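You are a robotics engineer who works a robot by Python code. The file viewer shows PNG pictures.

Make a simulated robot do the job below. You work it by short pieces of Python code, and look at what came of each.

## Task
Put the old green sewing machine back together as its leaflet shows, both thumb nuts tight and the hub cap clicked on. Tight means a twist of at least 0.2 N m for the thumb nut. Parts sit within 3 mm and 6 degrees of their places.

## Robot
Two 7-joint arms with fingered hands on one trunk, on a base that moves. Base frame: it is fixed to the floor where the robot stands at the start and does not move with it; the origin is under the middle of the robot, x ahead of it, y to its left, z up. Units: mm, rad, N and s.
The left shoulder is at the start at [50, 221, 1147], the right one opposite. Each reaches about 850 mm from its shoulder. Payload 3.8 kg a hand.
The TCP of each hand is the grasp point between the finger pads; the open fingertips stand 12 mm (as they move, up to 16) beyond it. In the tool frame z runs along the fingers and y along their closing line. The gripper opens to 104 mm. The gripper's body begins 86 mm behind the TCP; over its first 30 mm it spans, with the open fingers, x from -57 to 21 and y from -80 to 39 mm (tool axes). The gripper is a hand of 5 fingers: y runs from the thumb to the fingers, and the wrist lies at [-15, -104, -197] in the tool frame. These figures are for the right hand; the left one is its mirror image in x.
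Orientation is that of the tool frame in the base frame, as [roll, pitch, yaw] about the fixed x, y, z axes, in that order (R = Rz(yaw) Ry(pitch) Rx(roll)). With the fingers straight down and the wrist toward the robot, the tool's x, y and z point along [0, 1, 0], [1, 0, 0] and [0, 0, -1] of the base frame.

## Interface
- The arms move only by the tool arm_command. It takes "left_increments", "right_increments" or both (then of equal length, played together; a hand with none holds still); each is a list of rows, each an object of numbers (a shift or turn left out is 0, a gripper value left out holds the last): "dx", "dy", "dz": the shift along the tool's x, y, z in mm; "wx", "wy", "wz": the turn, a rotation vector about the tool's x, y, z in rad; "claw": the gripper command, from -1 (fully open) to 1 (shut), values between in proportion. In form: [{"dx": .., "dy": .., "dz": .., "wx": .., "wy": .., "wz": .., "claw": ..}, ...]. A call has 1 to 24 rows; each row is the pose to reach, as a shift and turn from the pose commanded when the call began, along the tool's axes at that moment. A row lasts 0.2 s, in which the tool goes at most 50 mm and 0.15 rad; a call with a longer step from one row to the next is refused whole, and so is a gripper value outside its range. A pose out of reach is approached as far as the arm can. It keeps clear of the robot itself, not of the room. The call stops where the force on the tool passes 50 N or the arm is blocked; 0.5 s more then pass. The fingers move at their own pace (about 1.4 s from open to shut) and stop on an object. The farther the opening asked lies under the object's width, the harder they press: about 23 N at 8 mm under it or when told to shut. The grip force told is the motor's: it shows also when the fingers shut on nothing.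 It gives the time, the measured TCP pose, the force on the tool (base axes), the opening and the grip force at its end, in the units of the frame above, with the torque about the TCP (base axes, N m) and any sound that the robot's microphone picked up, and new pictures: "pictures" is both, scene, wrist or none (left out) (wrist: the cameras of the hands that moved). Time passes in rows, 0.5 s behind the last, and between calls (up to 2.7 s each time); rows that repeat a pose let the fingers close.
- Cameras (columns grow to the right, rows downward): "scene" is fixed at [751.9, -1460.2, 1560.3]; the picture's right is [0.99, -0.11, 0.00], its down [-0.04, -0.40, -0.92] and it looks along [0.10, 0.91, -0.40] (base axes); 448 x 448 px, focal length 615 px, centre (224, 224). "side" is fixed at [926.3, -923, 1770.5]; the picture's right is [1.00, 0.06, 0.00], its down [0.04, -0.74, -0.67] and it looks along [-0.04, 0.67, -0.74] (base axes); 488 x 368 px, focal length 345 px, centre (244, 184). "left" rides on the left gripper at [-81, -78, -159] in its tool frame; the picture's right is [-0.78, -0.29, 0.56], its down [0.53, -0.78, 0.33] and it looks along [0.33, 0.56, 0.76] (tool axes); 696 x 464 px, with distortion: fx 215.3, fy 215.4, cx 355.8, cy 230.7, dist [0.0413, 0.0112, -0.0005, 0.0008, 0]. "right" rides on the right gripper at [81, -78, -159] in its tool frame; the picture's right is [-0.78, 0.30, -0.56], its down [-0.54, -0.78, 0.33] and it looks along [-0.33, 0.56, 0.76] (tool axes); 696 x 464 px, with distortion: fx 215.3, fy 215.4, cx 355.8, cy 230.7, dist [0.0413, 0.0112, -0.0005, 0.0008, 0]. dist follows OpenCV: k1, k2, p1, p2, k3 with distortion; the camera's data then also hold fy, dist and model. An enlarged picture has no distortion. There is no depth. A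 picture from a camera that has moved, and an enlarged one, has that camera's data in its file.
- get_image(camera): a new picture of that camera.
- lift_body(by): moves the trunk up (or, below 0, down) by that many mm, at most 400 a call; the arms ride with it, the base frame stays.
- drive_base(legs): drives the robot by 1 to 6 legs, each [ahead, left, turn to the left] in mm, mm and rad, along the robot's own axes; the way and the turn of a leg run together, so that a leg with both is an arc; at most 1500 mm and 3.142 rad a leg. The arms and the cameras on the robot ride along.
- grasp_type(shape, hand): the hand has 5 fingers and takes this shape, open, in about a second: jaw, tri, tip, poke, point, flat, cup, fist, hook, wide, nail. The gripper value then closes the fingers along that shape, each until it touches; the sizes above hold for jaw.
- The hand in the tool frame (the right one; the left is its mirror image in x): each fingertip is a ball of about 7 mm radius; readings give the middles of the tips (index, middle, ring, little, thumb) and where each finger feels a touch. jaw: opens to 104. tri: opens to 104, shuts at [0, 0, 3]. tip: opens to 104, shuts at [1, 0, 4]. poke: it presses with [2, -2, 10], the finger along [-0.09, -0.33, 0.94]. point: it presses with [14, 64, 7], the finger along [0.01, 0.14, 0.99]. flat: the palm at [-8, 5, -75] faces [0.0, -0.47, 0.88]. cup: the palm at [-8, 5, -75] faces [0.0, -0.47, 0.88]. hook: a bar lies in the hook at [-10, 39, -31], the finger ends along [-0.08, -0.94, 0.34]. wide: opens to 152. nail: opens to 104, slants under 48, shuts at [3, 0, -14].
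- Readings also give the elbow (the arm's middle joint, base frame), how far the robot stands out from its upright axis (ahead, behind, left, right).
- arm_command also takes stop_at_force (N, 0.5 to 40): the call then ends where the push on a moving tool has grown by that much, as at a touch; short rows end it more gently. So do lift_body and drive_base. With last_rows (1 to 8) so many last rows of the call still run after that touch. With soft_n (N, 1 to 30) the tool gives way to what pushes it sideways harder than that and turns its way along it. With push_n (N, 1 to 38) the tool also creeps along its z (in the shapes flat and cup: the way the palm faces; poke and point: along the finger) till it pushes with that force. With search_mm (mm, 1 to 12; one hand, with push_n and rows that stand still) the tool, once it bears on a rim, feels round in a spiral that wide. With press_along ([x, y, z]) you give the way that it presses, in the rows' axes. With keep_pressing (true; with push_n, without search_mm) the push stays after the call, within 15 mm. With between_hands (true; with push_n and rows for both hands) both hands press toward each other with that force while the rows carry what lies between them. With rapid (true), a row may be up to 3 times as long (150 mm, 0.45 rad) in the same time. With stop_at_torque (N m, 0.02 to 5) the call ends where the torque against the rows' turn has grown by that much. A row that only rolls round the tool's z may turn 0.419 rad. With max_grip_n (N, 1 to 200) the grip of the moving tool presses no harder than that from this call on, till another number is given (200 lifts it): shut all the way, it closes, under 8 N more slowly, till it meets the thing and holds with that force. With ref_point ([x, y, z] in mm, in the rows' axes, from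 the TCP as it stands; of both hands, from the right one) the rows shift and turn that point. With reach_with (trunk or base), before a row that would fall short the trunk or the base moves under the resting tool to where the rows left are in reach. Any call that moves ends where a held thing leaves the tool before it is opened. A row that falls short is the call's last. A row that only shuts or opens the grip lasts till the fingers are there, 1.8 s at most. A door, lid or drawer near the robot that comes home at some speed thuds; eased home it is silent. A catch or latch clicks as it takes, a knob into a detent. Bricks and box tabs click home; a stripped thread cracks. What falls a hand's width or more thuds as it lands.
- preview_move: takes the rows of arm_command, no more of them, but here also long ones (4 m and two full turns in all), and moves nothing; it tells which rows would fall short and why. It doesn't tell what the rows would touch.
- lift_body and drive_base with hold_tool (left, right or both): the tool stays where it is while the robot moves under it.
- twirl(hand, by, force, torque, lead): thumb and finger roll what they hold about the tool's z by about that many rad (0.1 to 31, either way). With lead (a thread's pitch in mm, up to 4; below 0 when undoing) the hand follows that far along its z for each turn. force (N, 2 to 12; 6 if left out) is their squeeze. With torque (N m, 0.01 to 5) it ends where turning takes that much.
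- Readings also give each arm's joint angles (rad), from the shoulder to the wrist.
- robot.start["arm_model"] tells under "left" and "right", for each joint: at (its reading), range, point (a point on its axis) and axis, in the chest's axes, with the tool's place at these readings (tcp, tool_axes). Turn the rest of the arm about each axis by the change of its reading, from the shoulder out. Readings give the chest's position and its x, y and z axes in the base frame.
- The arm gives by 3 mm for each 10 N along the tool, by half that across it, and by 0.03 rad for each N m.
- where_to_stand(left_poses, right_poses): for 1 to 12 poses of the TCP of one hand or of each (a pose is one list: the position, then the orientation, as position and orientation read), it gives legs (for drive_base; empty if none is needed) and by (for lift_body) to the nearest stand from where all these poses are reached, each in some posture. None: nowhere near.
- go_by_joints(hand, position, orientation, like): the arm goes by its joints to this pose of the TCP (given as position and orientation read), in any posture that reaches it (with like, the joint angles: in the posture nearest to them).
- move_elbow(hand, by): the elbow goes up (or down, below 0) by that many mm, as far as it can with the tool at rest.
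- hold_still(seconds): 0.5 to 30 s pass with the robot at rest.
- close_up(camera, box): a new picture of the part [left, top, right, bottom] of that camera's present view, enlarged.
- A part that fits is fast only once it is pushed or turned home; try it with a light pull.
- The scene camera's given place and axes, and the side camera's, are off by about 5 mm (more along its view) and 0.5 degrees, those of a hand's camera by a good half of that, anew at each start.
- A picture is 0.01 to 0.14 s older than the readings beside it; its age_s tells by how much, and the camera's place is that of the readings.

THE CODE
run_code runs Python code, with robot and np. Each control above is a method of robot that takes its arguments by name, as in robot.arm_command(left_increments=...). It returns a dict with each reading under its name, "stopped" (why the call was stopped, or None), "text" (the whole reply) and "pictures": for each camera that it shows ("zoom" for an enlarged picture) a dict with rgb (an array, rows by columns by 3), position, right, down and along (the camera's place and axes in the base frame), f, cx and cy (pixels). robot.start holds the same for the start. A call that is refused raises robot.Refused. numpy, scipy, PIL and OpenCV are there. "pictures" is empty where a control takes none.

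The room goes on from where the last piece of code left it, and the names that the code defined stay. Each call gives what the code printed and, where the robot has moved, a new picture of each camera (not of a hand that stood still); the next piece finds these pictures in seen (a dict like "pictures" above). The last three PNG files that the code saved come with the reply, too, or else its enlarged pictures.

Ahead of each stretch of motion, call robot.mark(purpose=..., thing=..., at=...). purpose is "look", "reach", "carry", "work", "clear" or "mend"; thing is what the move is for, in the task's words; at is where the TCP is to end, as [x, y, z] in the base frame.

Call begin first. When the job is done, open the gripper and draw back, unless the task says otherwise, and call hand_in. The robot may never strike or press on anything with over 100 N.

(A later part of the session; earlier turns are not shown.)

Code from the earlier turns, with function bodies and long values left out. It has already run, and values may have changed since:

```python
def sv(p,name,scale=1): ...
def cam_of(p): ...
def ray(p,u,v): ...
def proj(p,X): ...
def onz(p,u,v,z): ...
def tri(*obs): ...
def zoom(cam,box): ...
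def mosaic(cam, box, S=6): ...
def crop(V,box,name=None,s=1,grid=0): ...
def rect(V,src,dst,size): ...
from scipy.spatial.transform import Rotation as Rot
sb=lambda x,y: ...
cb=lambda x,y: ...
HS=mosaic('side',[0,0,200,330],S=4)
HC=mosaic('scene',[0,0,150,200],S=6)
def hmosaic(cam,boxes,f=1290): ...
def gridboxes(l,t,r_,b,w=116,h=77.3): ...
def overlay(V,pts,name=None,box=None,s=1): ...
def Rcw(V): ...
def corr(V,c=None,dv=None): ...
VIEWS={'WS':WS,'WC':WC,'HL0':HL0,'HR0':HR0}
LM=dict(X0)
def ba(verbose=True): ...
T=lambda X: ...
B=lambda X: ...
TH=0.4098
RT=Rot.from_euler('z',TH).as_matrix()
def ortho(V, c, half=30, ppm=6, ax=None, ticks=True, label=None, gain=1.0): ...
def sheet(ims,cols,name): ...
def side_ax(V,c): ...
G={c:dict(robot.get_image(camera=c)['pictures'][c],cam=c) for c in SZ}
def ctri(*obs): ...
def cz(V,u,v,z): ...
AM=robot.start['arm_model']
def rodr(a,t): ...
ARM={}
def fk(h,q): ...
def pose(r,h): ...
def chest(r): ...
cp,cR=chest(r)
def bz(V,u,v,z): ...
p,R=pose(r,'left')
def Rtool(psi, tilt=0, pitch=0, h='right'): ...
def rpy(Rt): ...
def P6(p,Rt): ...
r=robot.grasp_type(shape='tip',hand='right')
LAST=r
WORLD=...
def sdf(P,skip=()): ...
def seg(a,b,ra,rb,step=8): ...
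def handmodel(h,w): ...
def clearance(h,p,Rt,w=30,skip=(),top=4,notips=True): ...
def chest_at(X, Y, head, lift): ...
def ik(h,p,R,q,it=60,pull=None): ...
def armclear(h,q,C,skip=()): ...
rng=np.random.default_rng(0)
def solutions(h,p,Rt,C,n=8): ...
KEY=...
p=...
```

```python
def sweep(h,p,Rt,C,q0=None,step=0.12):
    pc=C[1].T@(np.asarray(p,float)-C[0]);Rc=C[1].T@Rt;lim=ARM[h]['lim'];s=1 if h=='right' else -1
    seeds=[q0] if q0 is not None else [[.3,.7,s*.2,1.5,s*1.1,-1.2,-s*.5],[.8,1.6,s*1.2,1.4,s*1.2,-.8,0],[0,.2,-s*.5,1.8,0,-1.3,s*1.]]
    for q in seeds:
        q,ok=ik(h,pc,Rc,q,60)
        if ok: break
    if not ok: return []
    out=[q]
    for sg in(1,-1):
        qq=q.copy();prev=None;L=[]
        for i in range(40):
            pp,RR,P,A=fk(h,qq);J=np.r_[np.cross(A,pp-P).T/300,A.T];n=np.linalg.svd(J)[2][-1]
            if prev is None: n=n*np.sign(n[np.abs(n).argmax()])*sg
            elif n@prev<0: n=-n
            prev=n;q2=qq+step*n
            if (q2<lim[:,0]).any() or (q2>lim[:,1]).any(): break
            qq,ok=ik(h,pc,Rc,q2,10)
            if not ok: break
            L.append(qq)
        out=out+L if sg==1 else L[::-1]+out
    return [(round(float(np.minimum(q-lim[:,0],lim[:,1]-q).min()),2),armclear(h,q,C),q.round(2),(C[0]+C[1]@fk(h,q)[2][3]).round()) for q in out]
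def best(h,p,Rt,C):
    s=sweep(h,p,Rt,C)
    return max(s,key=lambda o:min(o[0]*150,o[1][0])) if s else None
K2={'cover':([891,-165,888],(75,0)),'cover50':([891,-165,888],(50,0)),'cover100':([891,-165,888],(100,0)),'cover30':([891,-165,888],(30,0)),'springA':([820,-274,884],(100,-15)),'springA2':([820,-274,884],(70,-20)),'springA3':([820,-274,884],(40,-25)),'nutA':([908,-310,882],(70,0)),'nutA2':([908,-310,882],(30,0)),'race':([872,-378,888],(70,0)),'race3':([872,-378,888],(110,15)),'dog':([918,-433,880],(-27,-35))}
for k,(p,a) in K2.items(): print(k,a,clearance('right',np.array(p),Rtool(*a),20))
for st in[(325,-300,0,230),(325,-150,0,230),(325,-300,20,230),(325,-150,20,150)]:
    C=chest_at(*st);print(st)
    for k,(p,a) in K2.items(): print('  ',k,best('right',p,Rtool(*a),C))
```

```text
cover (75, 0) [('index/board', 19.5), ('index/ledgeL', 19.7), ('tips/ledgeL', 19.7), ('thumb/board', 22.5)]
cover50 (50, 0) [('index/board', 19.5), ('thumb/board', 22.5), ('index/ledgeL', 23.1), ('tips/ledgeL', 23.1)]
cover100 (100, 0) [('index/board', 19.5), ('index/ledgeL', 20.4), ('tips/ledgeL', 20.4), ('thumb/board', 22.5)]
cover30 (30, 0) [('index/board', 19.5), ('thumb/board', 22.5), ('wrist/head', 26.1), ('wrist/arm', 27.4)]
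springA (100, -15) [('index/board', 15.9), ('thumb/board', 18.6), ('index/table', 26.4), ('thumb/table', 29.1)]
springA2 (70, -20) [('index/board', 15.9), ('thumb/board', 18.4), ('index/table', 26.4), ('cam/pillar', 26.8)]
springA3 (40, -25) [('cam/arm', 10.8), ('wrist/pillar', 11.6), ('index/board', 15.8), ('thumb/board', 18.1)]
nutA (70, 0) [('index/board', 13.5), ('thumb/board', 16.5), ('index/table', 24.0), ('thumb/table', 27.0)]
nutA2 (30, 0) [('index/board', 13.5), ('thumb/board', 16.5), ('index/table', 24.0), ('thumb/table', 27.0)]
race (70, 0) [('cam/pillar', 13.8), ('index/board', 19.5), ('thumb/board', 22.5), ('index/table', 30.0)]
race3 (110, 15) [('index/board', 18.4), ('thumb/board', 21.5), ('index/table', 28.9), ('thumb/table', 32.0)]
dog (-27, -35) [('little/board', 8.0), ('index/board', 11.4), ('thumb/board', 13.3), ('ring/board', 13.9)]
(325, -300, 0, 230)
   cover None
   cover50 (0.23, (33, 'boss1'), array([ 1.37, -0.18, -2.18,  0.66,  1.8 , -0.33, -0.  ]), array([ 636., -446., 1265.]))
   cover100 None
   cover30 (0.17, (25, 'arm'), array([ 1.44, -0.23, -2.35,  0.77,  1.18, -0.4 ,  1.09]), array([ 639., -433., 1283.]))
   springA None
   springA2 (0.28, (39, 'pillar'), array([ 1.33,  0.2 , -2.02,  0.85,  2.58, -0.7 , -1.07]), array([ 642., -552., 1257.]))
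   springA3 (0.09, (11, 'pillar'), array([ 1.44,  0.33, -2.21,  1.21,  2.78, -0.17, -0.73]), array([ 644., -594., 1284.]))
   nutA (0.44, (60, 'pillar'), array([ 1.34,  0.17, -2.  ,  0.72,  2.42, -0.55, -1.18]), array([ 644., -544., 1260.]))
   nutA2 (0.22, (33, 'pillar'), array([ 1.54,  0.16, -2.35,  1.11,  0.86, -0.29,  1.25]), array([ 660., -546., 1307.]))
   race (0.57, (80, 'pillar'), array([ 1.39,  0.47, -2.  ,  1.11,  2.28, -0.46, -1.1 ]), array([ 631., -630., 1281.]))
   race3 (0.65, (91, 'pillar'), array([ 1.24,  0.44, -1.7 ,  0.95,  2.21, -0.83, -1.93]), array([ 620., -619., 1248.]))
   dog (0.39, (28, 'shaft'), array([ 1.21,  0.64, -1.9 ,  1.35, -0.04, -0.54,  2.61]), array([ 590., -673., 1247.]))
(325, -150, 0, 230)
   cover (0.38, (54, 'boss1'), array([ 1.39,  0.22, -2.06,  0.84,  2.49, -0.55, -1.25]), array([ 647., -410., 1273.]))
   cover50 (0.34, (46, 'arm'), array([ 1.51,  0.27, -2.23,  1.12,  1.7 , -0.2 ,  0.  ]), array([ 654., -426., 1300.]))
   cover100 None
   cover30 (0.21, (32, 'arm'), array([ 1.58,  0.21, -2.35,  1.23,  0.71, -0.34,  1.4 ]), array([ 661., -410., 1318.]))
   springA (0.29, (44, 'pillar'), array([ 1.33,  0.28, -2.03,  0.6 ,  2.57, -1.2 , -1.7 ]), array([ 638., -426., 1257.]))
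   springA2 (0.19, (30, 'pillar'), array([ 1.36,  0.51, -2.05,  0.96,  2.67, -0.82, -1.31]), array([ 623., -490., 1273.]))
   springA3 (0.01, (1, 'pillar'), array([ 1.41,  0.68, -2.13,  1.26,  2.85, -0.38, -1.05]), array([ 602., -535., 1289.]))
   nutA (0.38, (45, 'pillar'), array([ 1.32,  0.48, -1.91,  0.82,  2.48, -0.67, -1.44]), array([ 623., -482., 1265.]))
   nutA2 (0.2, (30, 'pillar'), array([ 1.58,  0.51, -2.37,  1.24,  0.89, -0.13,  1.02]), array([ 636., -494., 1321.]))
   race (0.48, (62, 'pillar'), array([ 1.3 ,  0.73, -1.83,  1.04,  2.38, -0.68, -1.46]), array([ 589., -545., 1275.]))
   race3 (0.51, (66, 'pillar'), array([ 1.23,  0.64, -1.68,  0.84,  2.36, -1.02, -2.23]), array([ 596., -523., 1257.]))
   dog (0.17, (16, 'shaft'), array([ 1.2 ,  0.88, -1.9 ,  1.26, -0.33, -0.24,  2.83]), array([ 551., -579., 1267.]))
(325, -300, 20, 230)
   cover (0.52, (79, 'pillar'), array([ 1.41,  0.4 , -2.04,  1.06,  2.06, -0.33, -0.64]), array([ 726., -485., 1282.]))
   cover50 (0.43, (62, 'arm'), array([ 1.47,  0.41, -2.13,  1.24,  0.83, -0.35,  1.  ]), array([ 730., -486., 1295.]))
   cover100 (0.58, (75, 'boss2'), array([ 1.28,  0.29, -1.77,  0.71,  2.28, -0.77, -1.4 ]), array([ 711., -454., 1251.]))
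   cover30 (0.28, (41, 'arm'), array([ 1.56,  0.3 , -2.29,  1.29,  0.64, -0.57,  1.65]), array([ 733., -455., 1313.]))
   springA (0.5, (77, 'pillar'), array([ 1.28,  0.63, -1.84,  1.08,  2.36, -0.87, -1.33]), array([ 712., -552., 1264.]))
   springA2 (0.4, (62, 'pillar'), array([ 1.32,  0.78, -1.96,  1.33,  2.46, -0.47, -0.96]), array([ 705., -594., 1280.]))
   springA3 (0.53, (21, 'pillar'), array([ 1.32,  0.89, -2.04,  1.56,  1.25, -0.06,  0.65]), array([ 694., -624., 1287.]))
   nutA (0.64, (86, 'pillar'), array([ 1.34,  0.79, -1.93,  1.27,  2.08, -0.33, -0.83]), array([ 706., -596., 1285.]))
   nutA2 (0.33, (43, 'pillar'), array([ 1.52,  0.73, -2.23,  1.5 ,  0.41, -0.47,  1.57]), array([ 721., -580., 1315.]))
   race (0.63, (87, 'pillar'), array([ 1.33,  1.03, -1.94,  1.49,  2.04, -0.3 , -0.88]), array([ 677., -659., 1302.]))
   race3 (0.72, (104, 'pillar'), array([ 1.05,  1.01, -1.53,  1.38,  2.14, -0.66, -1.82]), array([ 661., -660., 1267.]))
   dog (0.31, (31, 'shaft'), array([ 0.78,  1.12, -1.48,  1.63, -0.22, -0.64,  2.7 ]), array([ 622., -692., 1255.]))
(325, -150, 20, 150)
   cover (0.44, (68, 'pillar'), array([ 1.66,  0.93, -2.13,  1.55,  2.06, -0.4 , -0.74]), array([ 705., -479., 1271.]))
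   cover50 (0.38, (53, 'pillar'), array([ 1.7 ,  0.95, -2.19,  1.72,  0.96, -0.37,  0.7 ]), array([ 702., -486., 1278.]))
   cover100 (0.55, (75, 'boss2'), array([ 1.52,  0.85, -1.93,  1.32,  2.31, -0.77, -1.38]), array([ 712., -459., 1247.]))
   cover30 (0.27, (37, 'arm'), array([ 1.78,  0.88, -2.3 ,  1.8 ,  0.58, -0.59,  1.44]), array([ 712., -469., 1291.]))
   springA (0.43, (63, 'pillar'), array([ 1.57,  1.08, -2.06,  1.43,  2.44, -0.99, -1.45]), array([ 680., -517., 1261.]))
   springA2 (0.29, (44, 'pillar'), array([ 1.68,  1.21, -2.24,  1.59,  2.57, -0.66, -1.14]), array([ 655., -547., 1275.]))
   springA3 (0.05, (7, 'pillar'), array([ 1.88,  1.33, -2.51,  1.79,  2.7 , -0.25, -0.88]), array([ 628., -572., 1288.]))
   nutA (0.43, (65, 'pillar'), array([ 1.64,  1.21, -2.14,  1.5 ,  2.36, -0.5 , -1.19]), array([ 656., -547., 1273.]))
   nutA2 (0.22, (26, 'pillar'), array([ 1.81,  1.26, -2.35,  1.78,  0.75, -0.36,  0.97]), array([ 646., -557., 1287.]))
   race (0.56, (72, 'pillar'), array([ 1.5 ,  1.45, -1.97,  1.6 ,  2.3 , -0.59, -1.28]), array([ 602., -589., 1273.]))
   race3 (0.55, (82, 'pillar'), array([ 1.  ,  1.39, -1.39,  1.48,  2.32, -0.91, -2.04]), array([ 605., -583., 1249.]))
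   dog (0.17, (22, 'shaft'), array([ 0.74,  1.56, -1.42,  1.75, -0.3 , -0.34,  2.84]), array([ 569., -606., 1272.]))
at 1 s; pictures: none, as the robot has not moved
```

```python
K3={'race':([872,-378,888],(75,0)),'well':([624.5,-193,951],(0,-10)),'wellb':([624.5,-193,951],(70,25)),'wellc':([624.5,-193,951],(-20,-10)),'case':([704,-817,885],(0,0)),'bobbin':([830,-670,884],(90,20)),'bobbinb':([830,-670,884],(-10,-10)),'dog':([918,-433,880],(-27,-35)),'pocket':([684,-193.5,950],(-90,-37)),'plate':([794,-585,884],(-12,-38)),
'cover':([891,-165,888],(70,0)),'springA':([820,-274,884],(90,-10)),'nutA':([908,-310,882],(70,0)),'discB':([580,-903,877],(0,0)),'nutB':([818,-862,882],(0,0)),'feltB':([899,-758,877],(-45,0)),'stud1':([698,-188,1150],(60,0)),'spool':([698,-326,1215],(45,0))}
for k,(p,a) in K3.items(): print(k,a,clearance('right',np.array(p),Rtool(*a),{'plate':70,'pins':70}.get(k,44 if k[:4] in('race','well') else 20)))
for st in[(285,-300,20,200),(240,-250,25,150),(250,-100,0,150)]:
    C=chest_at(*st);print(st)
    for k,(p,a) in K3.items():
        s=sweep('right',p,Rtool(*a),C,step=0.2);g=[o for o in s if o[0]>0.15 and o[1][0]>20]
        print('  ',k,(min(o[3][2] for o in g),max(o[3][2] for o in g),max(g,key=lambda o:min(o[0]*150,o[1][0]))) if g else ('none',len(s)))
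```

```text
, ('palm/head', 7.5), ('middle/foot', 7.6)]
wellb (70, 25) [('little/head', 7.0), ('index/bed', 10.3), ('thumb/bed', 13.4), ('little/needle', 18.3)]
wellc (-20, -10) [('index/head', 4.4), ('index/foot', 10.4), ('palm/head', 11.1), ('index/bed', 12.9)]
case (0, 0) [('index/board', 16.5), ('thumb/board', 19.5), ('index/table', 27.0), ('thumb/table', 30.0)]
bobbin (90, 20) [('little/pinA', 3.2), ('index/board', 13.9), ('tips/holder', 15.8), ('ring/pinA', 16.4)]
bobbinb (-10, -10) [('tips/holder', -4.4), ('index/holder', -1.6), ('index/pinA', 2.6), ('ring/pinB', 4.6)]
dog (-27, -35) [('little/board', 8.0), ('index/board', 11.4), ('thumb/board', 13.3), ('ring/board', 13.9)]
pocket (-90, -37) [('thumb/head', 2.7), ('little/bed', 6.0), ('thumb/foot', 8.1), ('index/head', 10.3)]
plate (-12, -38) [('little/board', 8.9), ('index/board', 15.2), ('ring/board', 15.6), ('thumb/board', 17.0)]
cover (70, 0) [('index/board', 19.5), ('index/ledgeL', 20.0), ('tips/ledgeL', 20.0), ('thumb/board', 22.5)]
springA (90, -10) [('index/board', 15.9), ('cam/pillar', 17.3), ('thumb/board', 18.6), ('cam/arm', 23.5)]
nutA (70, 0) [('index/board', 13.5), ('thumb/board', 16.5), ('index/table', 24.0), ('thumb/table', 27.0)]
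discB (0, 0) [('index/board', 8.5), ('thumb/board', 11.5), ('index/table', 19.0), ('ring/ledgeR', 21.4)]
nutB (0, 0) [('index/board', 13.5), ('thumb/board', 16.5), ('index/table', 24.0), ('thumb/table', 27.0)]
feltB (-45, 0) [('tips/holder', -9.4), ('thumb/holder', -6.0), ('thumb/pinB', -2.3), ('index/board', 8.5)]
stud1 (60, 0) [('tips/stud1', 10.3), ('index/stud1', 25.0), ('thumb/stud1', 25.0), ('tips/head', 33.9)]
spool (45, 0) [('tips/stud2', 88.1), ('index/stud2', 95.2), ('tips/boss1', 97.6), ('tips/boss2', 107.5)]
(285, -300, 20, 200)
   race (np.float64(1101.0), np.float64(1311.0), (0.68, (90, 'pillar'), array([ 1.34,  0.99, -1.84,  1.35,  2.19, -0.5 , -1.09]), array([ 645., -647., 1274.])))
   well (np.float64(1058.0), np.float64(1354.0), (0.33, (117, 'head'), array([-0.25, -0.06, -0.64,  2.18, -0.67, -1.33,  0.89]), array([ 312., -487., 1070.])))
   wellb (np.float64(1062.0), np.float64(1341.0), (0.28, (116, 'arm'), array([-0.33, -0.06, -0.56,  2.23, -0.34, -1.08, -0.61]), array([ 294., -496., 1077.])))
   wellc (np.float64(1054.0), np.float64(1290.0), (0.38, (123, 'head'), array([-0.1 , -0.02, -0.77,  2.08, -0.8 , -1.61,  1.33]), array([ 353., -481., 1059.])))
   case (np.float64(1061.0), np.float64(1395.0), (0.71, (123, 'yellow'), array([-0.44,  0.35,  0.98,  1.61,  1.04, -0.99, -0.64]), array([ 326., -652., 1116.])))
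   bobbin (np.float64(1087.0), np.float64(1287.0), (0.88, (123, 'pinB'), array([-0.17,  0.94,  0.25,  1.24,  1.79, -1.13, -2.05]), array([ 469., -724., 1181.])))
   bobbinb (np.float64(1057.0), np.float64(1312.0), (0.84, (120, 'blue'), array([-0.31,  0.59,  0.49,  1.66,  0.75, -0.83,  0.21]), array([ 393., -680., 1124.])))
   dog (np.float64(1112.0), np.float64(1268.0), (0.51, (29, 'shaft'), array([ 0.81,  1.12, -1.38,  1.59, -0.04, -0.59,  2.49]), array([ 588., -691., 1230.])))
   pocket ('none', 2)
   plate (np.float64(1054.0), np.float64(1248.0), (0.72, (77, 'blue'), array([-0.43,  0.47,  0.49,  1.7 ,  1.32, -0.66,  0.02]), array([ 348., -666., 1120.])))
   cover (np.float64(1213.0), np.float64(1293.0), (0.46, (62, 'pillar'), array([ 1.49,  0.37, -2.11,  0.98,  2.21, -0.35, -0.64]), array([ 691., -473., 1272.])))
   springA (np.float64(1180.0), np.float64(1281.0), (0.4, (57, 'pillar'), array([ 1.44,  0.69, -2.  ,  1.19,  2.46, -0.68, -1.24]), array([ 681., -566., 1270.])))
   nutA (np.float64(1155.0), np.float64(1294.0), (0.61, (75, 'pillar'), array([ 1.42,  0.74, -1.95,  1.15,  2.25, -0.43, -0.96]), array([ 676., -582., 1269.])))
   discB (np.float64(1073.0), np.float64(1360.0), (0.67, (156, 'ledgeR'), array([-0.46,  0.27,  1.32,  1.41,  1.22, -1.17, -1.1 ]), array([ 304., -641., 1118.])))
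   nutB (np.float64(1104.0), np.float64(1291.0), (0.42, (59, 'presslid'), array([ 1.23,  0.56,  2.14,  1.09, -0.61, -1.17, -1.77]), array([ 657., -587., 1224.])))
   feltB (np.float64(1082.0), np.float64(1315.0), (0.73, (98, 'pinB'), array([ 0.3 ,  0.33,  0.67,  1.3 , -0.14, -1.05,  0.49]), array([ 509., -573., 1084.])))
   stud1 (np.float64(1101.0), np.float64(1495.0), (0.27, (55, 'pillar'), array([ 0.73,  0.42, -0.58,  2.25,  0.71, -1.72,  0.29]), array([ 606., -531., 1134.])))
   spool ('none', 0)
(240, -250, 25, 150)
   race (np.float64(1105.0), np.float64(1298.0), (0.53, (79, 'pillar'), array([ 1.44,  1.19, -1.85,  1.31,  2.33, -0.66, -1.24]), array([ 606., -610., 1253.])))
   well ('none', 26)
   wellb ('none', 25)
   wellc (np.float64(1007.0), np.float64(1311.0), (0.19, (123, 'head'), array([-0.22, -0.13, -0.5 ,  2.32, -0.8 , -1.56,  1.02]), array([ 288., -413., 1019.])))
   case (np.float64(1036.0), np.float64(1361.0), (0.8, (119, 'yellow'), array([-0.28,  0.45,  1.24,  1.43,  0.98, -1.21, -0.76]), array([ 359., -607., 1065.])))
   bobbin (np.float64(1080.0), np.float64(1247.0), (0.78, (123, 'pinB'), array([-0.21,  1.12,  0.31,  1.01,  2.  , -1.23, -2.16]), array([ 479., -677., 1175.])))
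   bobbinb (np.float64(1025.0), np.float64(1332.0), (0.81, (115, 'blue'), array([-0.34,  0.7 ,  0.7 ,  1.54,  0.95, -0.9 ,  0.09]), array([ 395., -646., 1100.])))
   dog (np.float64(1129.0), np.float64(1266.0), (0.58, (25, 'shaft'), array([ 0.84,  1.35, -1.35,  1.6 ,  0.14, -0.45,  2.42]), array([ 556., -654., 1230.])))
   pocket ('none', 3)
   plate (np.float64(1010.0), np.float64(1254.0), (0.52, (77, 'blue'), array([-0.63,  0.73,  0.62,  1.62,  1.66, -0.58, -0.  ]), array([ 352., -670., 1133.])))
   cover (np.float64(1212.0), np.float64(1277.0), (0.43, (52, 'pillar'), array([ 1.62,  0.63, -2.13,  1.12,  2.32, -0.43, -0.77]), array([ 669., -463., 1259.])))
   springA (np.float64(1197.0), np.float64(1276.0), (0.33, (43, 'pillar'), array([ 1.57,  0.92, -2.06,  1.24,  2.53, -0.81, -1.32]), array([ 647., -542., 1256.])))
   nutA (np.float64(1160.0), np.float64(1283.0), (0.45, (59, 'pillar'), array([ 1.54,  0.95, -2.  ,  1.16,  2.42, -0.56, -1.12]), array([ 642., -552., 1251.])))
   discB (np.float64(1058.0), np.float64(1309.0), (0.71, (156, 'ledgeR'), array([-0.44,  0.46,  1.5 ,  1.2 ,  1.19, -1.28, -1.11]), array([ 322., -627., 1088.])))
   nutB (np.float64(1117.0), np.float64(1236.0), (0.42, (59, 'presslid'), array([ 1.15,  0.87,  2.14,  0.74, -0.72, -1.14, -1.57]), array([ 602., -589., 1193.])))
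   feltB (np.float64(1066.0), np.float64(1277.0), (0.94, (98, 'pinB'), array([ 0.34,  0.57,  0.74,  1.12,  0.  , -1.07,  0.43]), array([ 515., -557., 1071.])))
   stud1 (np.float64(1099.0), np.float64(1409.0), (0.25, (47, 'pillar'), array([ 0.76,  0.66, -0.32,  2.27,  0.99, -1.75,  0.26]), array([ 596., -516., 1120.])))
   spool ('none', 14)
(250, -100, 0, 150)
   race (np.float64(1212.0), np.float64(1212.0), (0.18, (22, 'pillar'), array([ 1.44,  0.47, -1.98,  0.41,  2.69, -1.13, -1.71]), array([ 561., -428., 1212.])))
   well ('none', 25)
   wellb ('none', 26)
   wellc ('none', 26)
   case ('none', 0)
   bobbin ('none', 0)
   bobbinb (np.float64(1127.0), np.float64(1232.0), (0.62, (139, 'blue'), array([ 1.19,  1.02, -1.5 ,  0.66,  2.23, -0.58, -0.53]), array([ 456., -555., 1211.])))
   dog ('none', 33)
   pocket (np.float64(1007.0), np.float64(1013.0), (0.24, (70, 'towel'), array([ 0.05, -0.09, -0.67,  1.96, -1.04, -1.76,  2.15]), array([ 298., -276., 1007.])))
   plate (np.float64(1077.0), np.float64(1222.0), (0.54, (77, 'blue'), array([ 0.9 ,  0.24,  1.27,  0.89,  0.23, -1.47, -0.77]), array([ 498., -419., 1103.])))
   cover ('none', 26)
   springA ('none', 35)
   nutA ('none', 0)
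   discB ('none', 0)
   nutB ('none', 0)
   feltB ('none', 0)
   stud1 (np.float64(1105.0), np.float64(1445.0), (0.42, (121, 'pillar'), array([ 1.01,  0.74, -0.61,  2.09,  1.31, -1.52, -0.02]), array([ 490., -505., 1169.])))
   spool (np.float64(1171.0), np.float64(1365.0), (0.43, (221, 'pillar'), array([ 0.95,  1.08, -0.31,  2.09,  1.53, -1.57, -0.01]), array([ 426., -574., 1217.])))
at 1 s; pictures: none, as the robot has not moved
```

```python
print('teal bottom1',ctri((HS,688,147),(HC,610,546)))
print('teal2',ctri((HS,703,135),(HC,673,618)),ctri((G['left'],360/2,435/2),(HC,673,618)),ctri((G['left'],255/2,465/2),(HC,610,546)))
print('rack foot',cz(G['left'],818/2,762/2,0),cz(G['scene'],60,370,0),cz(HS,668,745,0))
WORLD['clothes']=([600,-10,1080],[1100,200,1900],0);WORLD['rack']=([500,380,0],[1100,600,1400],0);WORLD['cabinet']=([-400,530,0],[500,1100,900],0)
S1=(285,-370,20,170);C1=chest_at(*S1)
def rob2tab(st,p): return np.array([st[0],st[1],0])+Rot.from_euler('z',np.radians(st[2])).as_matrix()@np.array(p,float)
def handcam(h,p,Rt):
    V0=robot.start['pictures'][h];p0,R0=pose(robot.start,h);R=RT@Rt;M=R@R0.T
    return dict(V0,position=B(p)+M@(V0['position']-p0),right=M@V0['right'],down=M@V0['down'],along=M@V0['along'],cam=h)
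for pr,yaw,pit in[((300,290,1030),-30,20),((300,250,1020),-35,25),((280,280,1000),-30,30),((330,250,1040),-20,25)]:
    p=rob2tab(S1,pr);Rt=Rtool(S1[2]+yaw,0,pit,'left');V=handcam('left',p,Rt)
    print(pr,p.round(),best('left',p,Rt,C1),[proj(V,LM[k]).round() for k in('well','pinL','stud1_top','boss2')],T(V['position']).round())
    S2=(240,-110,0,170);p2=rob2tab(S2,pr);print('   S2',clearance('left',p2,Rtool(yaw,0,pit,'left'),104))
for k,(p,a) in K3.items():
    s=sweep('right',p,Rtool(*a),C1,step=0.2);g=[o for o in s if o[0]>0.15 and o[1][0]>20]
    print('  ',k,(min(o[3][2] for o in g),max(o[3][2] for o in g),max(g,key=lambda o:min(o[0]*150,o[1][0]))) if g else ('none',len(s)))
```

```text
teal bottom1 (array([ 671.3,   82.3, 1184.2]), [0.7, 0.7])
teal2 (array([ 715.1,  170.5, 1138.7]), [18.4, 18.4]) (array([ 700.8,   85.5, 1146.2]), [0.2, 0.2]) (array([ 681.1,  113.7, 1180.9]), [3.0, 3.0])
rack foot [533.1 464.1   0. ] [529.8 463.5   0. ] [531.3 459.2   0. ]
(300, 290, 1030) [ 468.    5. 1030.] None [array([470., 152.]), array([432., 154.]), array([380.,  26.]), array([ 547., -129.])] [ 325.  -54. 1153.]
   S2 [('index/clothes', 15.2), ('tips/clothes', 15.2), ('ring/clothes', 22.9), ('middle/clothes', 26.2)]
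(300, 250, 1020) [ 481.  -32. 1020.] None [array([445., 180.]), array([411., 182.]), array([353.,  72.]), array([482., -34.])] [ 325.  -77. 1131.]
   S2 [('index/clothes', 22.5), ('tips/clothes', 22.5), ('little/clothes', 27.3), ('ring/clothes', 27.3)]
(280, 280, 1000) [ 452.  -11. 1000.] (0.07, (289, 'clothes'), array([-0.5 , -0.31,  0.83,  2.45,  1.4 , -1.41, -1.27]), array([ 136., -262., 1077.])) [array([459., 163.]), array([426., 167.]), array([373.,  55.]), array([513., -59.])] [ 291.  -67. 1098.]
   S2 [('index/clothes', 47.5), ('tips/clothes', 47.5), ('ring/clothes', 58.0), ('little/clothes', 60.8)]
(330, 250, 1040) [ 510.  -22. 1040.] None [array([511., 185.]), array([465., 177.]), array([415.,  34.]), array([ 716., -232.])] [ 370. -105. 1151.]
   S2 [('index/clothes', -11.9), ('tips/clothes', -3.7), ('middle/clothes', -0.8), ('ring/clothes', -0.7)]
   race (np.float64(1063.0), np.float64(1301.0), (0.63, (95, 'pillar'), array([ 1.49,  0.87, -1.94,  1.4 ,  2.04, -0.46, -0.81]), array([ 668., -685., 1260.])))
   well (np.float64(1025.0), np.float64(1406.0), (0.46, (72, 'boss2'), array([ 1.6 ,  0.21, -2.03,  2.03,  0.65, -1.54,  2.44]), array([ 690., -494., 1270.])))
   wellb (np.float64(1024.0), np.float64(1383.0), (0.42, (116, 'arm'), array([ 0.08,  0.06, -0.84,  2.09, -0.34, -1.32, -0.21]), array([ 409., -555., 1024.])))
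   wellc (np.float64(1030.0), np.float64(1036.0), (0.23, (123, 'head'), array([ 0.14, -0.14, -0.9 ,  1.9 , -0.75, -1.77,  1.41]), array([ 404., -495., 1031.])))
   case (np.float64(1024.0), np.float64(1395.0), (0.6, (123, 'yellow'), array([-0.51,  0.26,  0.92,  1.91,  0.89, -1.02, -0.41]), array([ 296., -704., 1087.])))
   bobbin (np.float64(1041.0), np.float64(1295.0), (0.87, (123, 'pinB'), array([-0.2 ,  0.85,  0.32,  1.52,  1.58, -1.14, -1.78]), array([ 453., -784., 1132.])))
   bobbinb (np.float64(1025.0), np.float64(1284.0), (0.65, (99, 'blue'), array([-0.23,  0.45,  0.46,  1.87,  0.53, -1.01,  0.33]), array([ 390., -714., 1068.])))
   dog (np.float64(1048.0), np.float64(1259.0), (0.84, (32, 'shaft'), array([ 0.6 ,  0.95, -1.  ,  1.66,  0.07, -0.78,  2.16]), array([ 578., -737., 1155.])))
   pocket ('none', 0)
   plate (np.float64(1027.0), np.float64(1255.0), (0.57, (77, 'blue'), array([-0.58,  0.77,  0.27,  1.91,  0.94, -0.39,  0.73]), array([ 373., -795., 1145.])))
   cover (np.float64(1200.0), np.float64(1265.0), (0.41, (55, 'pillar'), array([ 1.54,  0.16, -2.16,  0.81,  2.29, -0.41, -0.58]), array([ 684., -484., 1251.])))
   springA (np.float64(1131.0), np.float64(1267.0), (0.39, (61, 'pillar'), array([ 1.53,  0.54, -2.05,  1.16,  2.47, -0.66, -1.1 ]), array([ 694., -591., 1255.])))
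   nutA (np.float64(1108.0), np.float64(1284.0), (0.64, (80, 'pillar'), array([ 1.47,  0.62, -1.93,  1.14,  2.04, -0.46, -0.67]), array([ 688., -616., 1246.])))
   discB (np.float64(1026.0), np.float64(1379.0), (0.49, (156, 'ledgeR'), array([-0.67,  0.12,  1.18,  1.78,  1.25, -1.06, -0.85]), array([ 243., -688., 1111.])))
   nutB (np.float64(1046.0), np.float64(1329.0), (0.85, (60, 'presslid'), array([-0.3 ,  0.65,  0.73,  1.47,  0.98, -0.93, -0.35]), array([ 404., -767., 1109.])))
   feltB (np.float64(1041.0), np.float64(1306.0), (0.78, (98, 'pinB'), array([ 0.09,  0.66,  0.21,  1.51,  0.11, -1.23,  1.02]), array([ 487., -727., 1089.])))
   stud1 (np.float64(1112.0), np.float64(1534.0), (0.46, (107, 'pillar'), array([ 1.2 ,  0.46, -0.97,  2.05,  0.9 , -1.54,  0.58]), array([ 676., -579., 1197.])))
   spool ('none', 18)
at 1 s; pictures: none, as the robot has not moved
```

```python
from scipy.spatial.transform import Slerp
WORLD['clothes']=([660,60,1130],[1100,200,1900],0);WORLD['rack']=([520,430,0],[1100,600,1400],0)
def cur(h='right'):
    p,R=pose(LAST,h);return T(p),RT.T@R
def curC():
    p,R=chest(LAST);return T(p),RT.T@R
def angles(Rt,h='right'):
    y=Rt[:,1];psi=np.degrees(np.arctan2(y[1],y[0]));s=1 if h=='right' else -1
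    return round(float(psi),2),round(float(np.degrees(np.arctan2(-s*Rt[2,0],-Rt[2,2]))),2),round(float(np.degrees(np.arcsin(y[2]))),2)
def path(wps,v=200,wv=0.6,blend=40,acc=2,n=None):
    # wps: [(p,R),...] incl. start; rounded corners, eased ends; one pose per 0.2 s row
    P=np.array([w[0] for w in wps],float);Rs=Rot.from_matrix(np.array([w[1] for w in wps]))
    L=np.array([max(np.linalg.norm(P[i+1]-P[i]),(Rs[i].inv()*Rs[i+1]).magnitude()*v/wv,1e-3) for i in range(len(P)-1)]);S=np.r_[0,np.cumsum(L)]
    sl=Slerp(S,Rs);pos=lambda s:np.array([np.interp(s,S,P[:,k]) for k in range(3)])
    def at(s):
        for i in range(1,len(P)-1):
            b=min(blend,L[i-1]/2,L[i]/2)
            if abs(s-S[i])<b:
                t=(s-S[i]+b)/(2*b);a,c=S[i]-b,S[i]+b
                r1=sl(a+t*b);r2=sl(S[i]+t*b)
                return (1-t)**2*pos(a)+2*t*(1-t)*P[i]+t*t*pos(c),(r1*Rot.from_rotvec(t*(r1.inv()*r2).as_rotvec())).as_matrix()
        return pos(s),sl(min(max(s,0),S[-1])).as_matrix()
    if n is None: n=max(1,int(np.ceil(S[-1]/(v*0.2)+ (acc if S[-1]>v*0.2*1.5 else 0))))
    k=np.arange(n);sp=np.minimum(1,np.minimum(k+1,n-k)/(acc+1));ss=np.cumsum(sp)/sp.sum()*S[-1]
    return [at(s) for s in ss]
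def claw_of(w): return float(np.clip(1-w/52,-1,1))
def rows_of(ps,start,w=None):
    p0,R0=start;out=[]
    for i,(p,R) in enumerate(ps):
        d=R0.T@(p-p0);wv=Rot.from_matrix(R0.T@R).as_rotvec()
        row=dict(zip(('dx','dy','dz','wx','wy','wz'),map(float,np.r_[d,wv])))
        if w is not None: row['claw']=claw_of(w)
        out.append(row)
    return out
def check(h,ps,w=None,skip=(),C=None,q=None,show=True):
    C=curC() if C is None else C;q=np.array(LAST[h+'_joint angles']) if q is None else q;w=LAST[h+'_opening'] if w is None else w;lim=ARM[h]['lim'];hc=[];ac=[];mg=[];oks=[]
    for p,R in ps:
        q,ok=ik(h,C[1].T@(p-C[0]),C[1].T@R,q);oks.append(ok);hc.append(clearance(h,p,R,w,skip,1)[0]);ac.append(armclear(h,q,C,skip));mg.append(np.minimum(q-lim[:,0],lim[:,1]-q).min())
    if show: print(h,len(ps),'rows; ik',all(oks),'hand',min(hc,key=lambda x:x[1]),int(np.argmin([x[1] for x in hc])),'arm',min(ac),'margin',round(min(mg),2),'q',q.round(2),'elbow',(C[0]+C[1]@fk(h,q)[2][3]).round())
    return q
def rep(r,h='right'):
    p,R=cur(h)
    print(f"t={r['clock']} stop={r['stopped']} {h} p={p.round(2)} ang={angles(R,h)} F={T(r[h+'_wrist_force']).round(1)} M={T(r[h+'_torque']).round(2)} open={r[h+'_opening']} grip={r[h+'_finger_force']} elbow={T(r[h+'_elbow']).round()} q={r[h+'_joint angles']}")
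    print('   tips',r[h+'_fingertips'][0],r[h+'_fingertips'][4],{k:v for k,v in r.items() if k not in robot.start and not k.startswith('left' if h=='right' else 'right')})
    ex=[l for l in r['text'].split('\n') if l.split(':')[0] not in r]
    if ex: print('   ',ex)
def run(h,ps,w=None,start=None,quiet=False,**kw):
    global LAST
    start=cur(h) if start is None else start
    for i in range(0,len(ps),24):
        ch=ps[i:i+24];r=robot.arm_command(**{h+'_increments':rows_of(ch,start,w)},**kw);LAST=r;start=ch[-1]
        if r['stopped']: break
    if not quiet: rep(r,h)
    return r
def plan(h,wps,**kw):
    s=cur(h);W=[s]
    for p,R in wps: W.append((np.array(p,float),W[-1][1] if R is None else R))
    return path(W,**kw)
def preview(h,ps):
    print(robot.preview_move(**{h+'_increments':rows_of(ps[::max(1,-(-len(ps)//23))]+[ps[-1]],cur(h))})['text'])
def mark(purpose,thing,p): robot.mark(purpose=purpose,thing=thing,at=[round(float(x),1) for x in B(p)])
def leg_to(st):
    x,y,hd=LAST['robot x, y, heading'];d=B([st[0],st[1],0])[:2]-[x,y];th=np.radians(st[2])+TH-hd
    d=Rot.from_euler('z',-hd).as_matrix()[:2,:2]@d
    M=np.eye(2) if abs(th)<1e-6 else np.array([[np.sin(th),-(1-np.cos(th))],[1-np.cos(th),np.sin(th)]])/th
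    v=np.linalg.solve(M,d);return [float(v[0]),float(v[1]),float(th)]
S0=(0,0,-np.degrees(TH),0)
pr=(310,400,985);yaw,pit=-38,20
p=rob2tab(S1,pr);Rt=Rtool(S1[2]+yaw,0,pit,'left');V=handcam('left',p,Rt)
print(p.round(),best('left',p,Rt,C1),[proj(V,LM[k]).round() for k in('well','pinL','stud1_top','boss2')],T(V['position']).round())
psL=plan('left',[(rob2tab(S0,np.array(pr)-[0,0,170]),Rtool(S0[2]+yaw,0,pit,'left'))]);check('left',psL);preview('left',psL)
print(leg_to(S1))
```

```text
[439. 112. 985.] (0.45, (302, 'rack'), array([-0.31,  0.21,  0.91,  2.06,  1.46, -1.55, -1.17]), array([ 130., -101., 1056.])) [array([475.,  84.]), array([435., 100.]), array([386., -46.]), array([ 527., -190.])] [ 290.   73. 1108.]
left 12 rows; ik False hand ('index/table', 37.6) 9 arm (72, 'cabinet') margin 0.0 q [-0.69  0.52  0.82  2.06  1.77 -1.12 -1.19] elbow [ 49. 400. 969.]
left hand would fall short: row 4, 5, 6, 7, 8, 9, 10, 11, 12, 13 (row 4: joint 4 at its end (1 is at the shoulder); short by 28.0 mm and 0.052 rad; another posture of the arm reaches the last pose; with reach_with the robot looks for a place from which the rows are in reach)
left fingertips at the last pose, as now bent (base frame): [[349.0, 360.0, 832.0], [361.0, 373.0, 831.0], [371.0, 387.0, 835.0], [373.0, 404.0, 852.0], [266.0, 433.0, 793.0]]
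[302.47959060672, -373.390383009452, 0.7578658503988659]
at 1 s; pictures: scene, side
```

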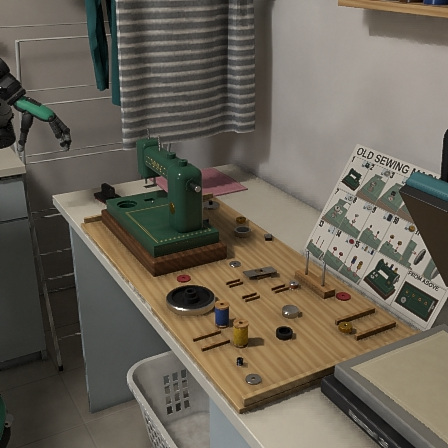

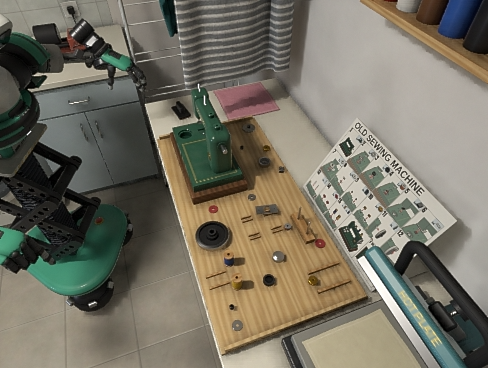

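```python
mark('reach','steel hook ring (leaflet step 2)',[872,-378,888])
r=robot.lift_body(by=170,hold_tool='left');LAST=r;print(r['text'])
pr=(320,390,1010);yaw,pit=-45,30
p=rob2tab(S1,pr);Rt=Rtool(S1[2]+yaw,0,pit,'left');V=handcam('left',p,Rt)
print(p.round(),best('left',p,Rt,C1),[proj(V,LM[k]).round() for k in('well','pinL','stud1_top','boss2')],T(V['position']).round())
psL=plan('left',[(rob2tab(S0,(400,330,1020)),Rtool(S0[2]+yaw*.55,0,pit*.5,'left')),(rob2tab(S0,pr),Rtool(S0[2]+yaw,0,pit,'left'))],blend=100);check('left',psL);preview('left',psL)
```

```text
clock: 3.9
left_position: [434.9, 161.3, 1076.0]
left_orientation: [-3.139, 0.0, 1.569]
left_wrist_force: [0.8, 0.2, -0.7]
left_torque: [0.01, -0.02, -0.04]
left_opening: 103.5
left_finger_force: 0.1
left_shape: jaw
left_fingertips: [[-5.8, 58.3, 2.7], [10.4, 59.0, 4.1], [28.1, 60.2, 0.3], [43.5, 57.1, -18.1], [-0.1, -59.6, 2.1]]
left_joint angles: [0.707, 0.92, -0.812, 2.244, 0.625, -1.524, 0.998]
left_elbow: [154.0, 440.5, 1192.5]
right_position: [403.0, -547.8, 1231.4]
right_orientation: [3.141, 0.001, 1.57]
right_wrist_force: [-0.3, -0.9, 1.0]
right_torque: [0.03, 0.01, -0.03]
right_opening: 104.0
right_finger_force: 0.1
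right_shape: tip
right_fingertips: [[-0.5, 57.6, 1.8], [-9.2, -3.9, -47.4], [-24.9, -6.8, -56.1], [-36.2, -7.7, -61.3], [0.1, -59.8, 3.1]]
right_joint angles: [0.195, 1.103, 0.586, 1.688, 1.164, -1.689, -0.147]
right_elbow: [59.1, -489.3, 1214.6]
trunk travel left (down, up): [-395.0, 61.0]
robot x, y, heading: [-0.6, 3.2, 0.001]
stands out: [510.0, 316.0, 515.0, 611.0]
chest position: [-25.9, 0.1, 1324.8]
chest axes: [[0.9999, 0.0, -0.0111], [0.0, 1.0, 0.0], [0.0111, 0.0, 0.9999]]
[ 452.  106. 1010.] (0.55, (285, 'rack'), array([-0.4 ,  0.36,  0.87,  1.97, -1.37,  1.46,  1.86]), array([ 102.,  -68., 1080.])) [array([470., 139.]), array([435., 151.]), array([389.,  53.]), array([480., -14.])] [ 282.   94. 1108.]
left 11 rows; ik True hand ('wrist/rack', 69.7) 10 arm (86, 'rack') margin 0.19 q [ 0.59  1.88 -1.44  1.89  0.4   0.76  0.71] elbow [ 187.  473. 1378.]
every row is in reach
left fingertips at the last pose, as now bent (base frame): [[350.0, 348.0, 1037.0], [363.0, 360.0, 1036.0], [375.0, 372.0, 1040.0], [377.0, 392.0, 1055.0], [283.0, 424.0, 979.0]]
at 4 s; pictures: scene, right, side
```

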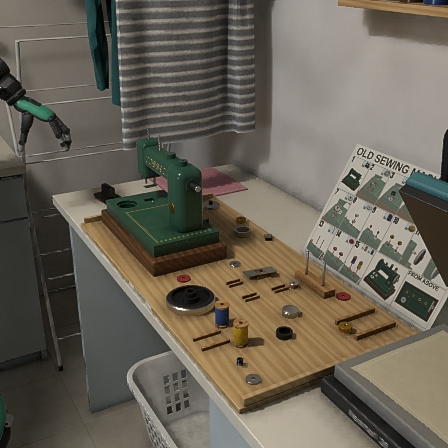

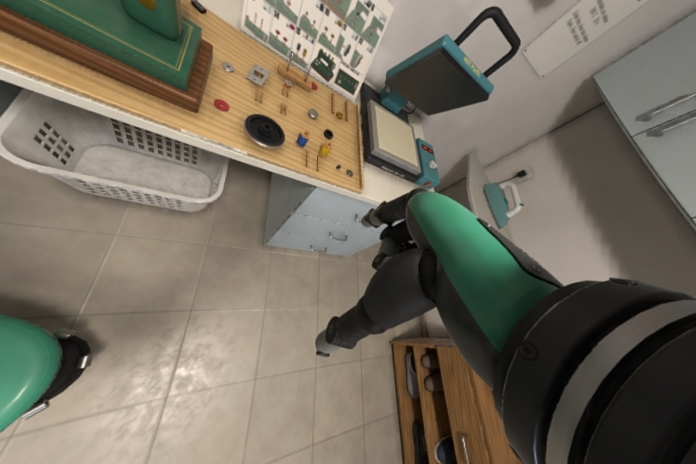

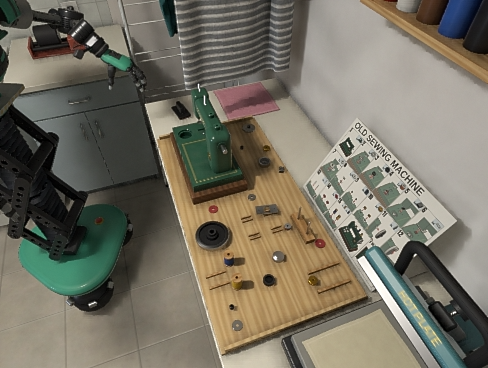

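```python
HR1=hmosaic('right',gridboxes(150,20,370,190),f=1290);VIEWS['HR1']=HR1
def chest_at(X,Y,head,lift):
    Rz=Rot.from_euler('z',np.radians(head)).as_matrix();s=min(lift/170,1.08)
    return np.array([X,Y,0])+Rz@[11.5-36.8*s,0,1152.6+lift*1.013],Rz@Rot.from_euler('y',0.1415-0.1304*s).as_matrix()
S1=(310,-365,22,170);C1=chest_at(*S1)
for k in('race','well','wellb','case','bobbin','dog','cover'):
    p,a=K3[k];s=sweep('right',p,Rtool(*a),C1,step=0.2);g=[o for o in s if o[0]>0.15 and o[1][0]>20]
    print('  ',k,(min(o[3][2] for o in g),max(o[3][2] for o in g),max(g,key=lambda o:min(o[0]*150,o[1][0]))) if g else ('none',len(s)))
robot.mark(purpose='clear',thing='left hand out of the way of the towel and the machine',at=[320,390,1010])
run('left',psL)
sv(overlay(corr(HR1),LM),'a.png')
```

```text
race (np.float64(1070.0), np.float64(1302.0), (0.66, (94, 'pillar'), array([ 1.32,  0.88, -1.91,  1.36,  2.05, -0.46, -0.82]), array([ 667., -684., 1262.])))
   well (np.float64(1033.0), np.float64(1389.0), (0.49, (78, 'boss2'), array([ 1.47,  0.22, -2.05,  1.99,  0.66, -1.51,  2.45]), array([ 687., -491., 1279.])))
   wellb (np.float64(1031.0), np.float64(1386.0), (0.45, (116, 'arm'), array([-0.03,  0.06, -0.82,  2.06, -0.33, -1.3 , -0.19]), array([ 412., -559., 1031.])))
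   case (np.float64(1031.0), np.float64(1390.0), (0.54, (123, 'yellow'), array([-0.61,  0.21,  0.94,  1.9 ,  0.86, -1.03, -0.43]), array([ 299., -698., 1087.])))
   bobbin (np.float64(1048.0), np.float64(1297.0), (0.82, (123, 'pinB'), array([-0.33,  0.82,  0.35,  1.5 ,  1.56, -1.14, -1.79]), array([ 453., -783., 1134.])))
   dog (np.float64(1052.0), np.float64(1260.0), (0.75, (32, 'shaft'), array([ 0.54,  0.98, -1.09,  1.63,  0.06, -0.77,  2.25]), array([ 589., -736., 1172.])))
   cover (np.float64(1205.0), np.float64(1262.0), (0.42, (52, 'pillar'), array([ 1.38,  0.16, -2.15,  0.74,  2.34, -0.43, -0.64]), array([ 677., -479., 1249.])))
t=6.7 stop=None left p=[ 446.75  230.81 1010.3 ] ang=(-68.28, 0.13, 30.17) F=[ 0.5  0.6 -0.1] M=[ 0.03 -0.    0.  ] open=103.5 grip=0.0 elbow=[ 189.  470. 1381.] q=[0.557, 1.887, -1.421, 1.895, 0.435, 0.764, 0.682]
   tips [-5.8, 58.3, 2.7] [-0.1, -59.6, 2.1] {"left joints allow a turn about the tool's z of": [4.363, -0.873]}
at 7 s; pictures: scene, left, side, a.png
```

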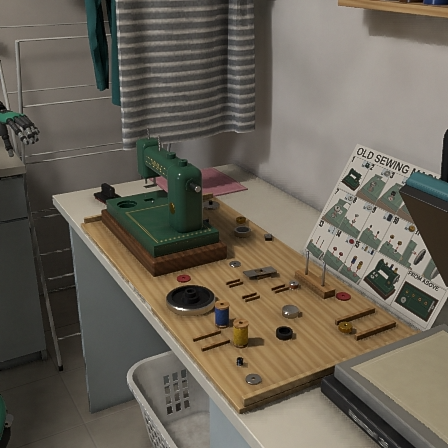

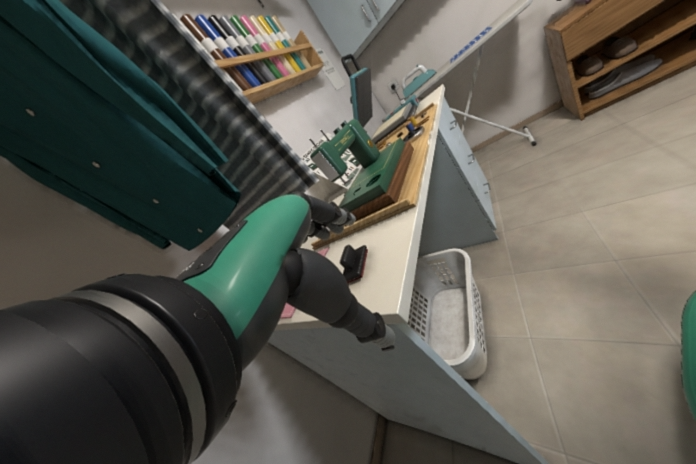

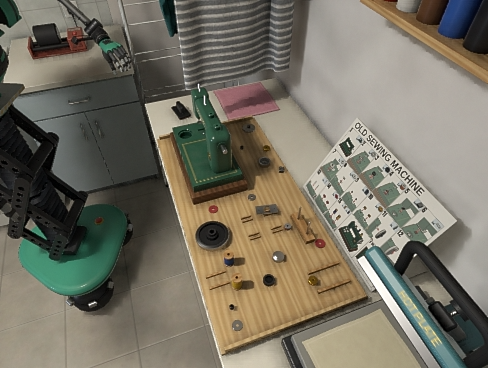

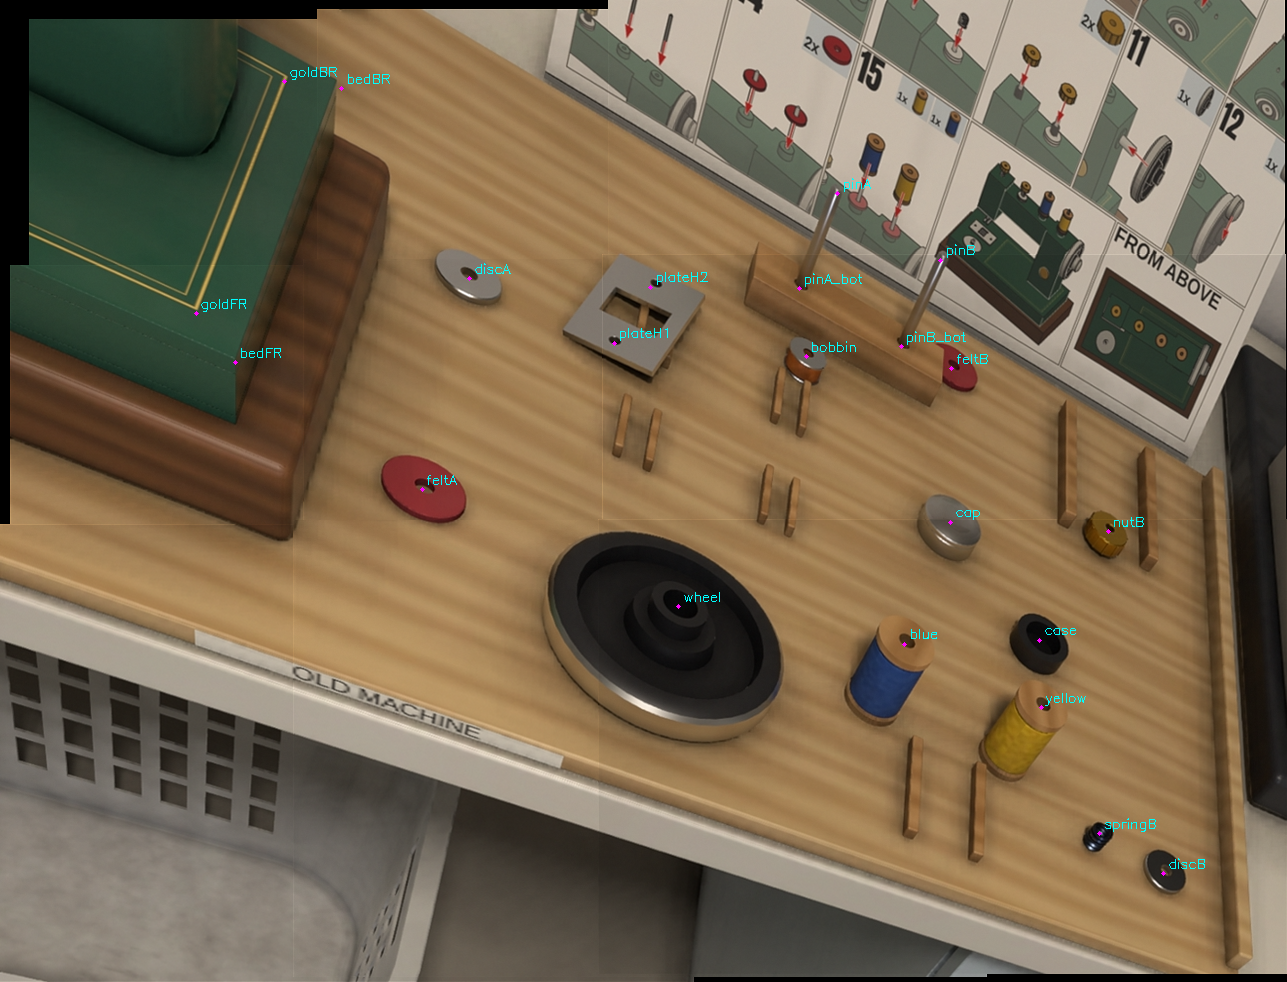

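```python
HL1=hmosaic('left',gridboxes(290,110,440,230),f=1290);VIEWS['HL1']=HL1
mark('reach','steel hook ring (leaflet step 2)',[872,-378,888])
lg=leg_to(S1);print(lg)
r=robot.drive_base(legs=[lg]);LAST=r;rep(r,'right');rep(r,'left');print(T([*r['robot x, y, heading'][:2],0]),np.degrees(r['robot x, y, heading'][2]-TH),curC())
```

```text
[322.1930788014342, -374.0244720107742, 0.7927724354387525]
t=10.2 stop=None right p=[ 891.44 -708.21 1231.7 ] ang=(23.11, -0.0, -0.03) F=[ 0.1  1.  -1. ] M=[-0.01 -0.01  0.  ] open=104.0 grip=0.1 elbow=[ 552. -788. 1215.] q=[0.197, 1.103, 0.586, 1.688, 1.164, -1.691, -0.147]
   tips [-0.5, 57.6, 1.8] [0.1, -59.8, 3.1] {}
t=10.2 stop=None left p=[ 446.61  121.3  1010.6 ] ang=(-21.73, 0.07, 30.23) F=[ 0.9 -0.3 -0.4] M=[0.   0.01 0.  ] open=103.5 grip=0.1 elbow=[  93.   99. 1384.] q=[0.555, 1.888, -1.421, 1.897, 0.433, 0.763, 0.684]
   tips [-5.8, 58.3, 2.7] [-0.1, -59.6, 2.1] {}
[ 306.41512476 -359.55465693    0.        ] 23.216249858700955 (array([ 281.46636223, -370.30450569, 1324.4       ]), array([[ 9.20055627e-01, -3.91662229e-01,  9.91678454e-03],
       [ 3.91638525e-01,  9.20109065e-01,  4.30968224e-03],
       [-1.08124631e-02, -8.13525212e-05,  9.99941540e-01]]))
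at 10 s; pictures: scene, right, left, side, 141_zoom.png, 142_zoom.png, 143_zoom.png
```

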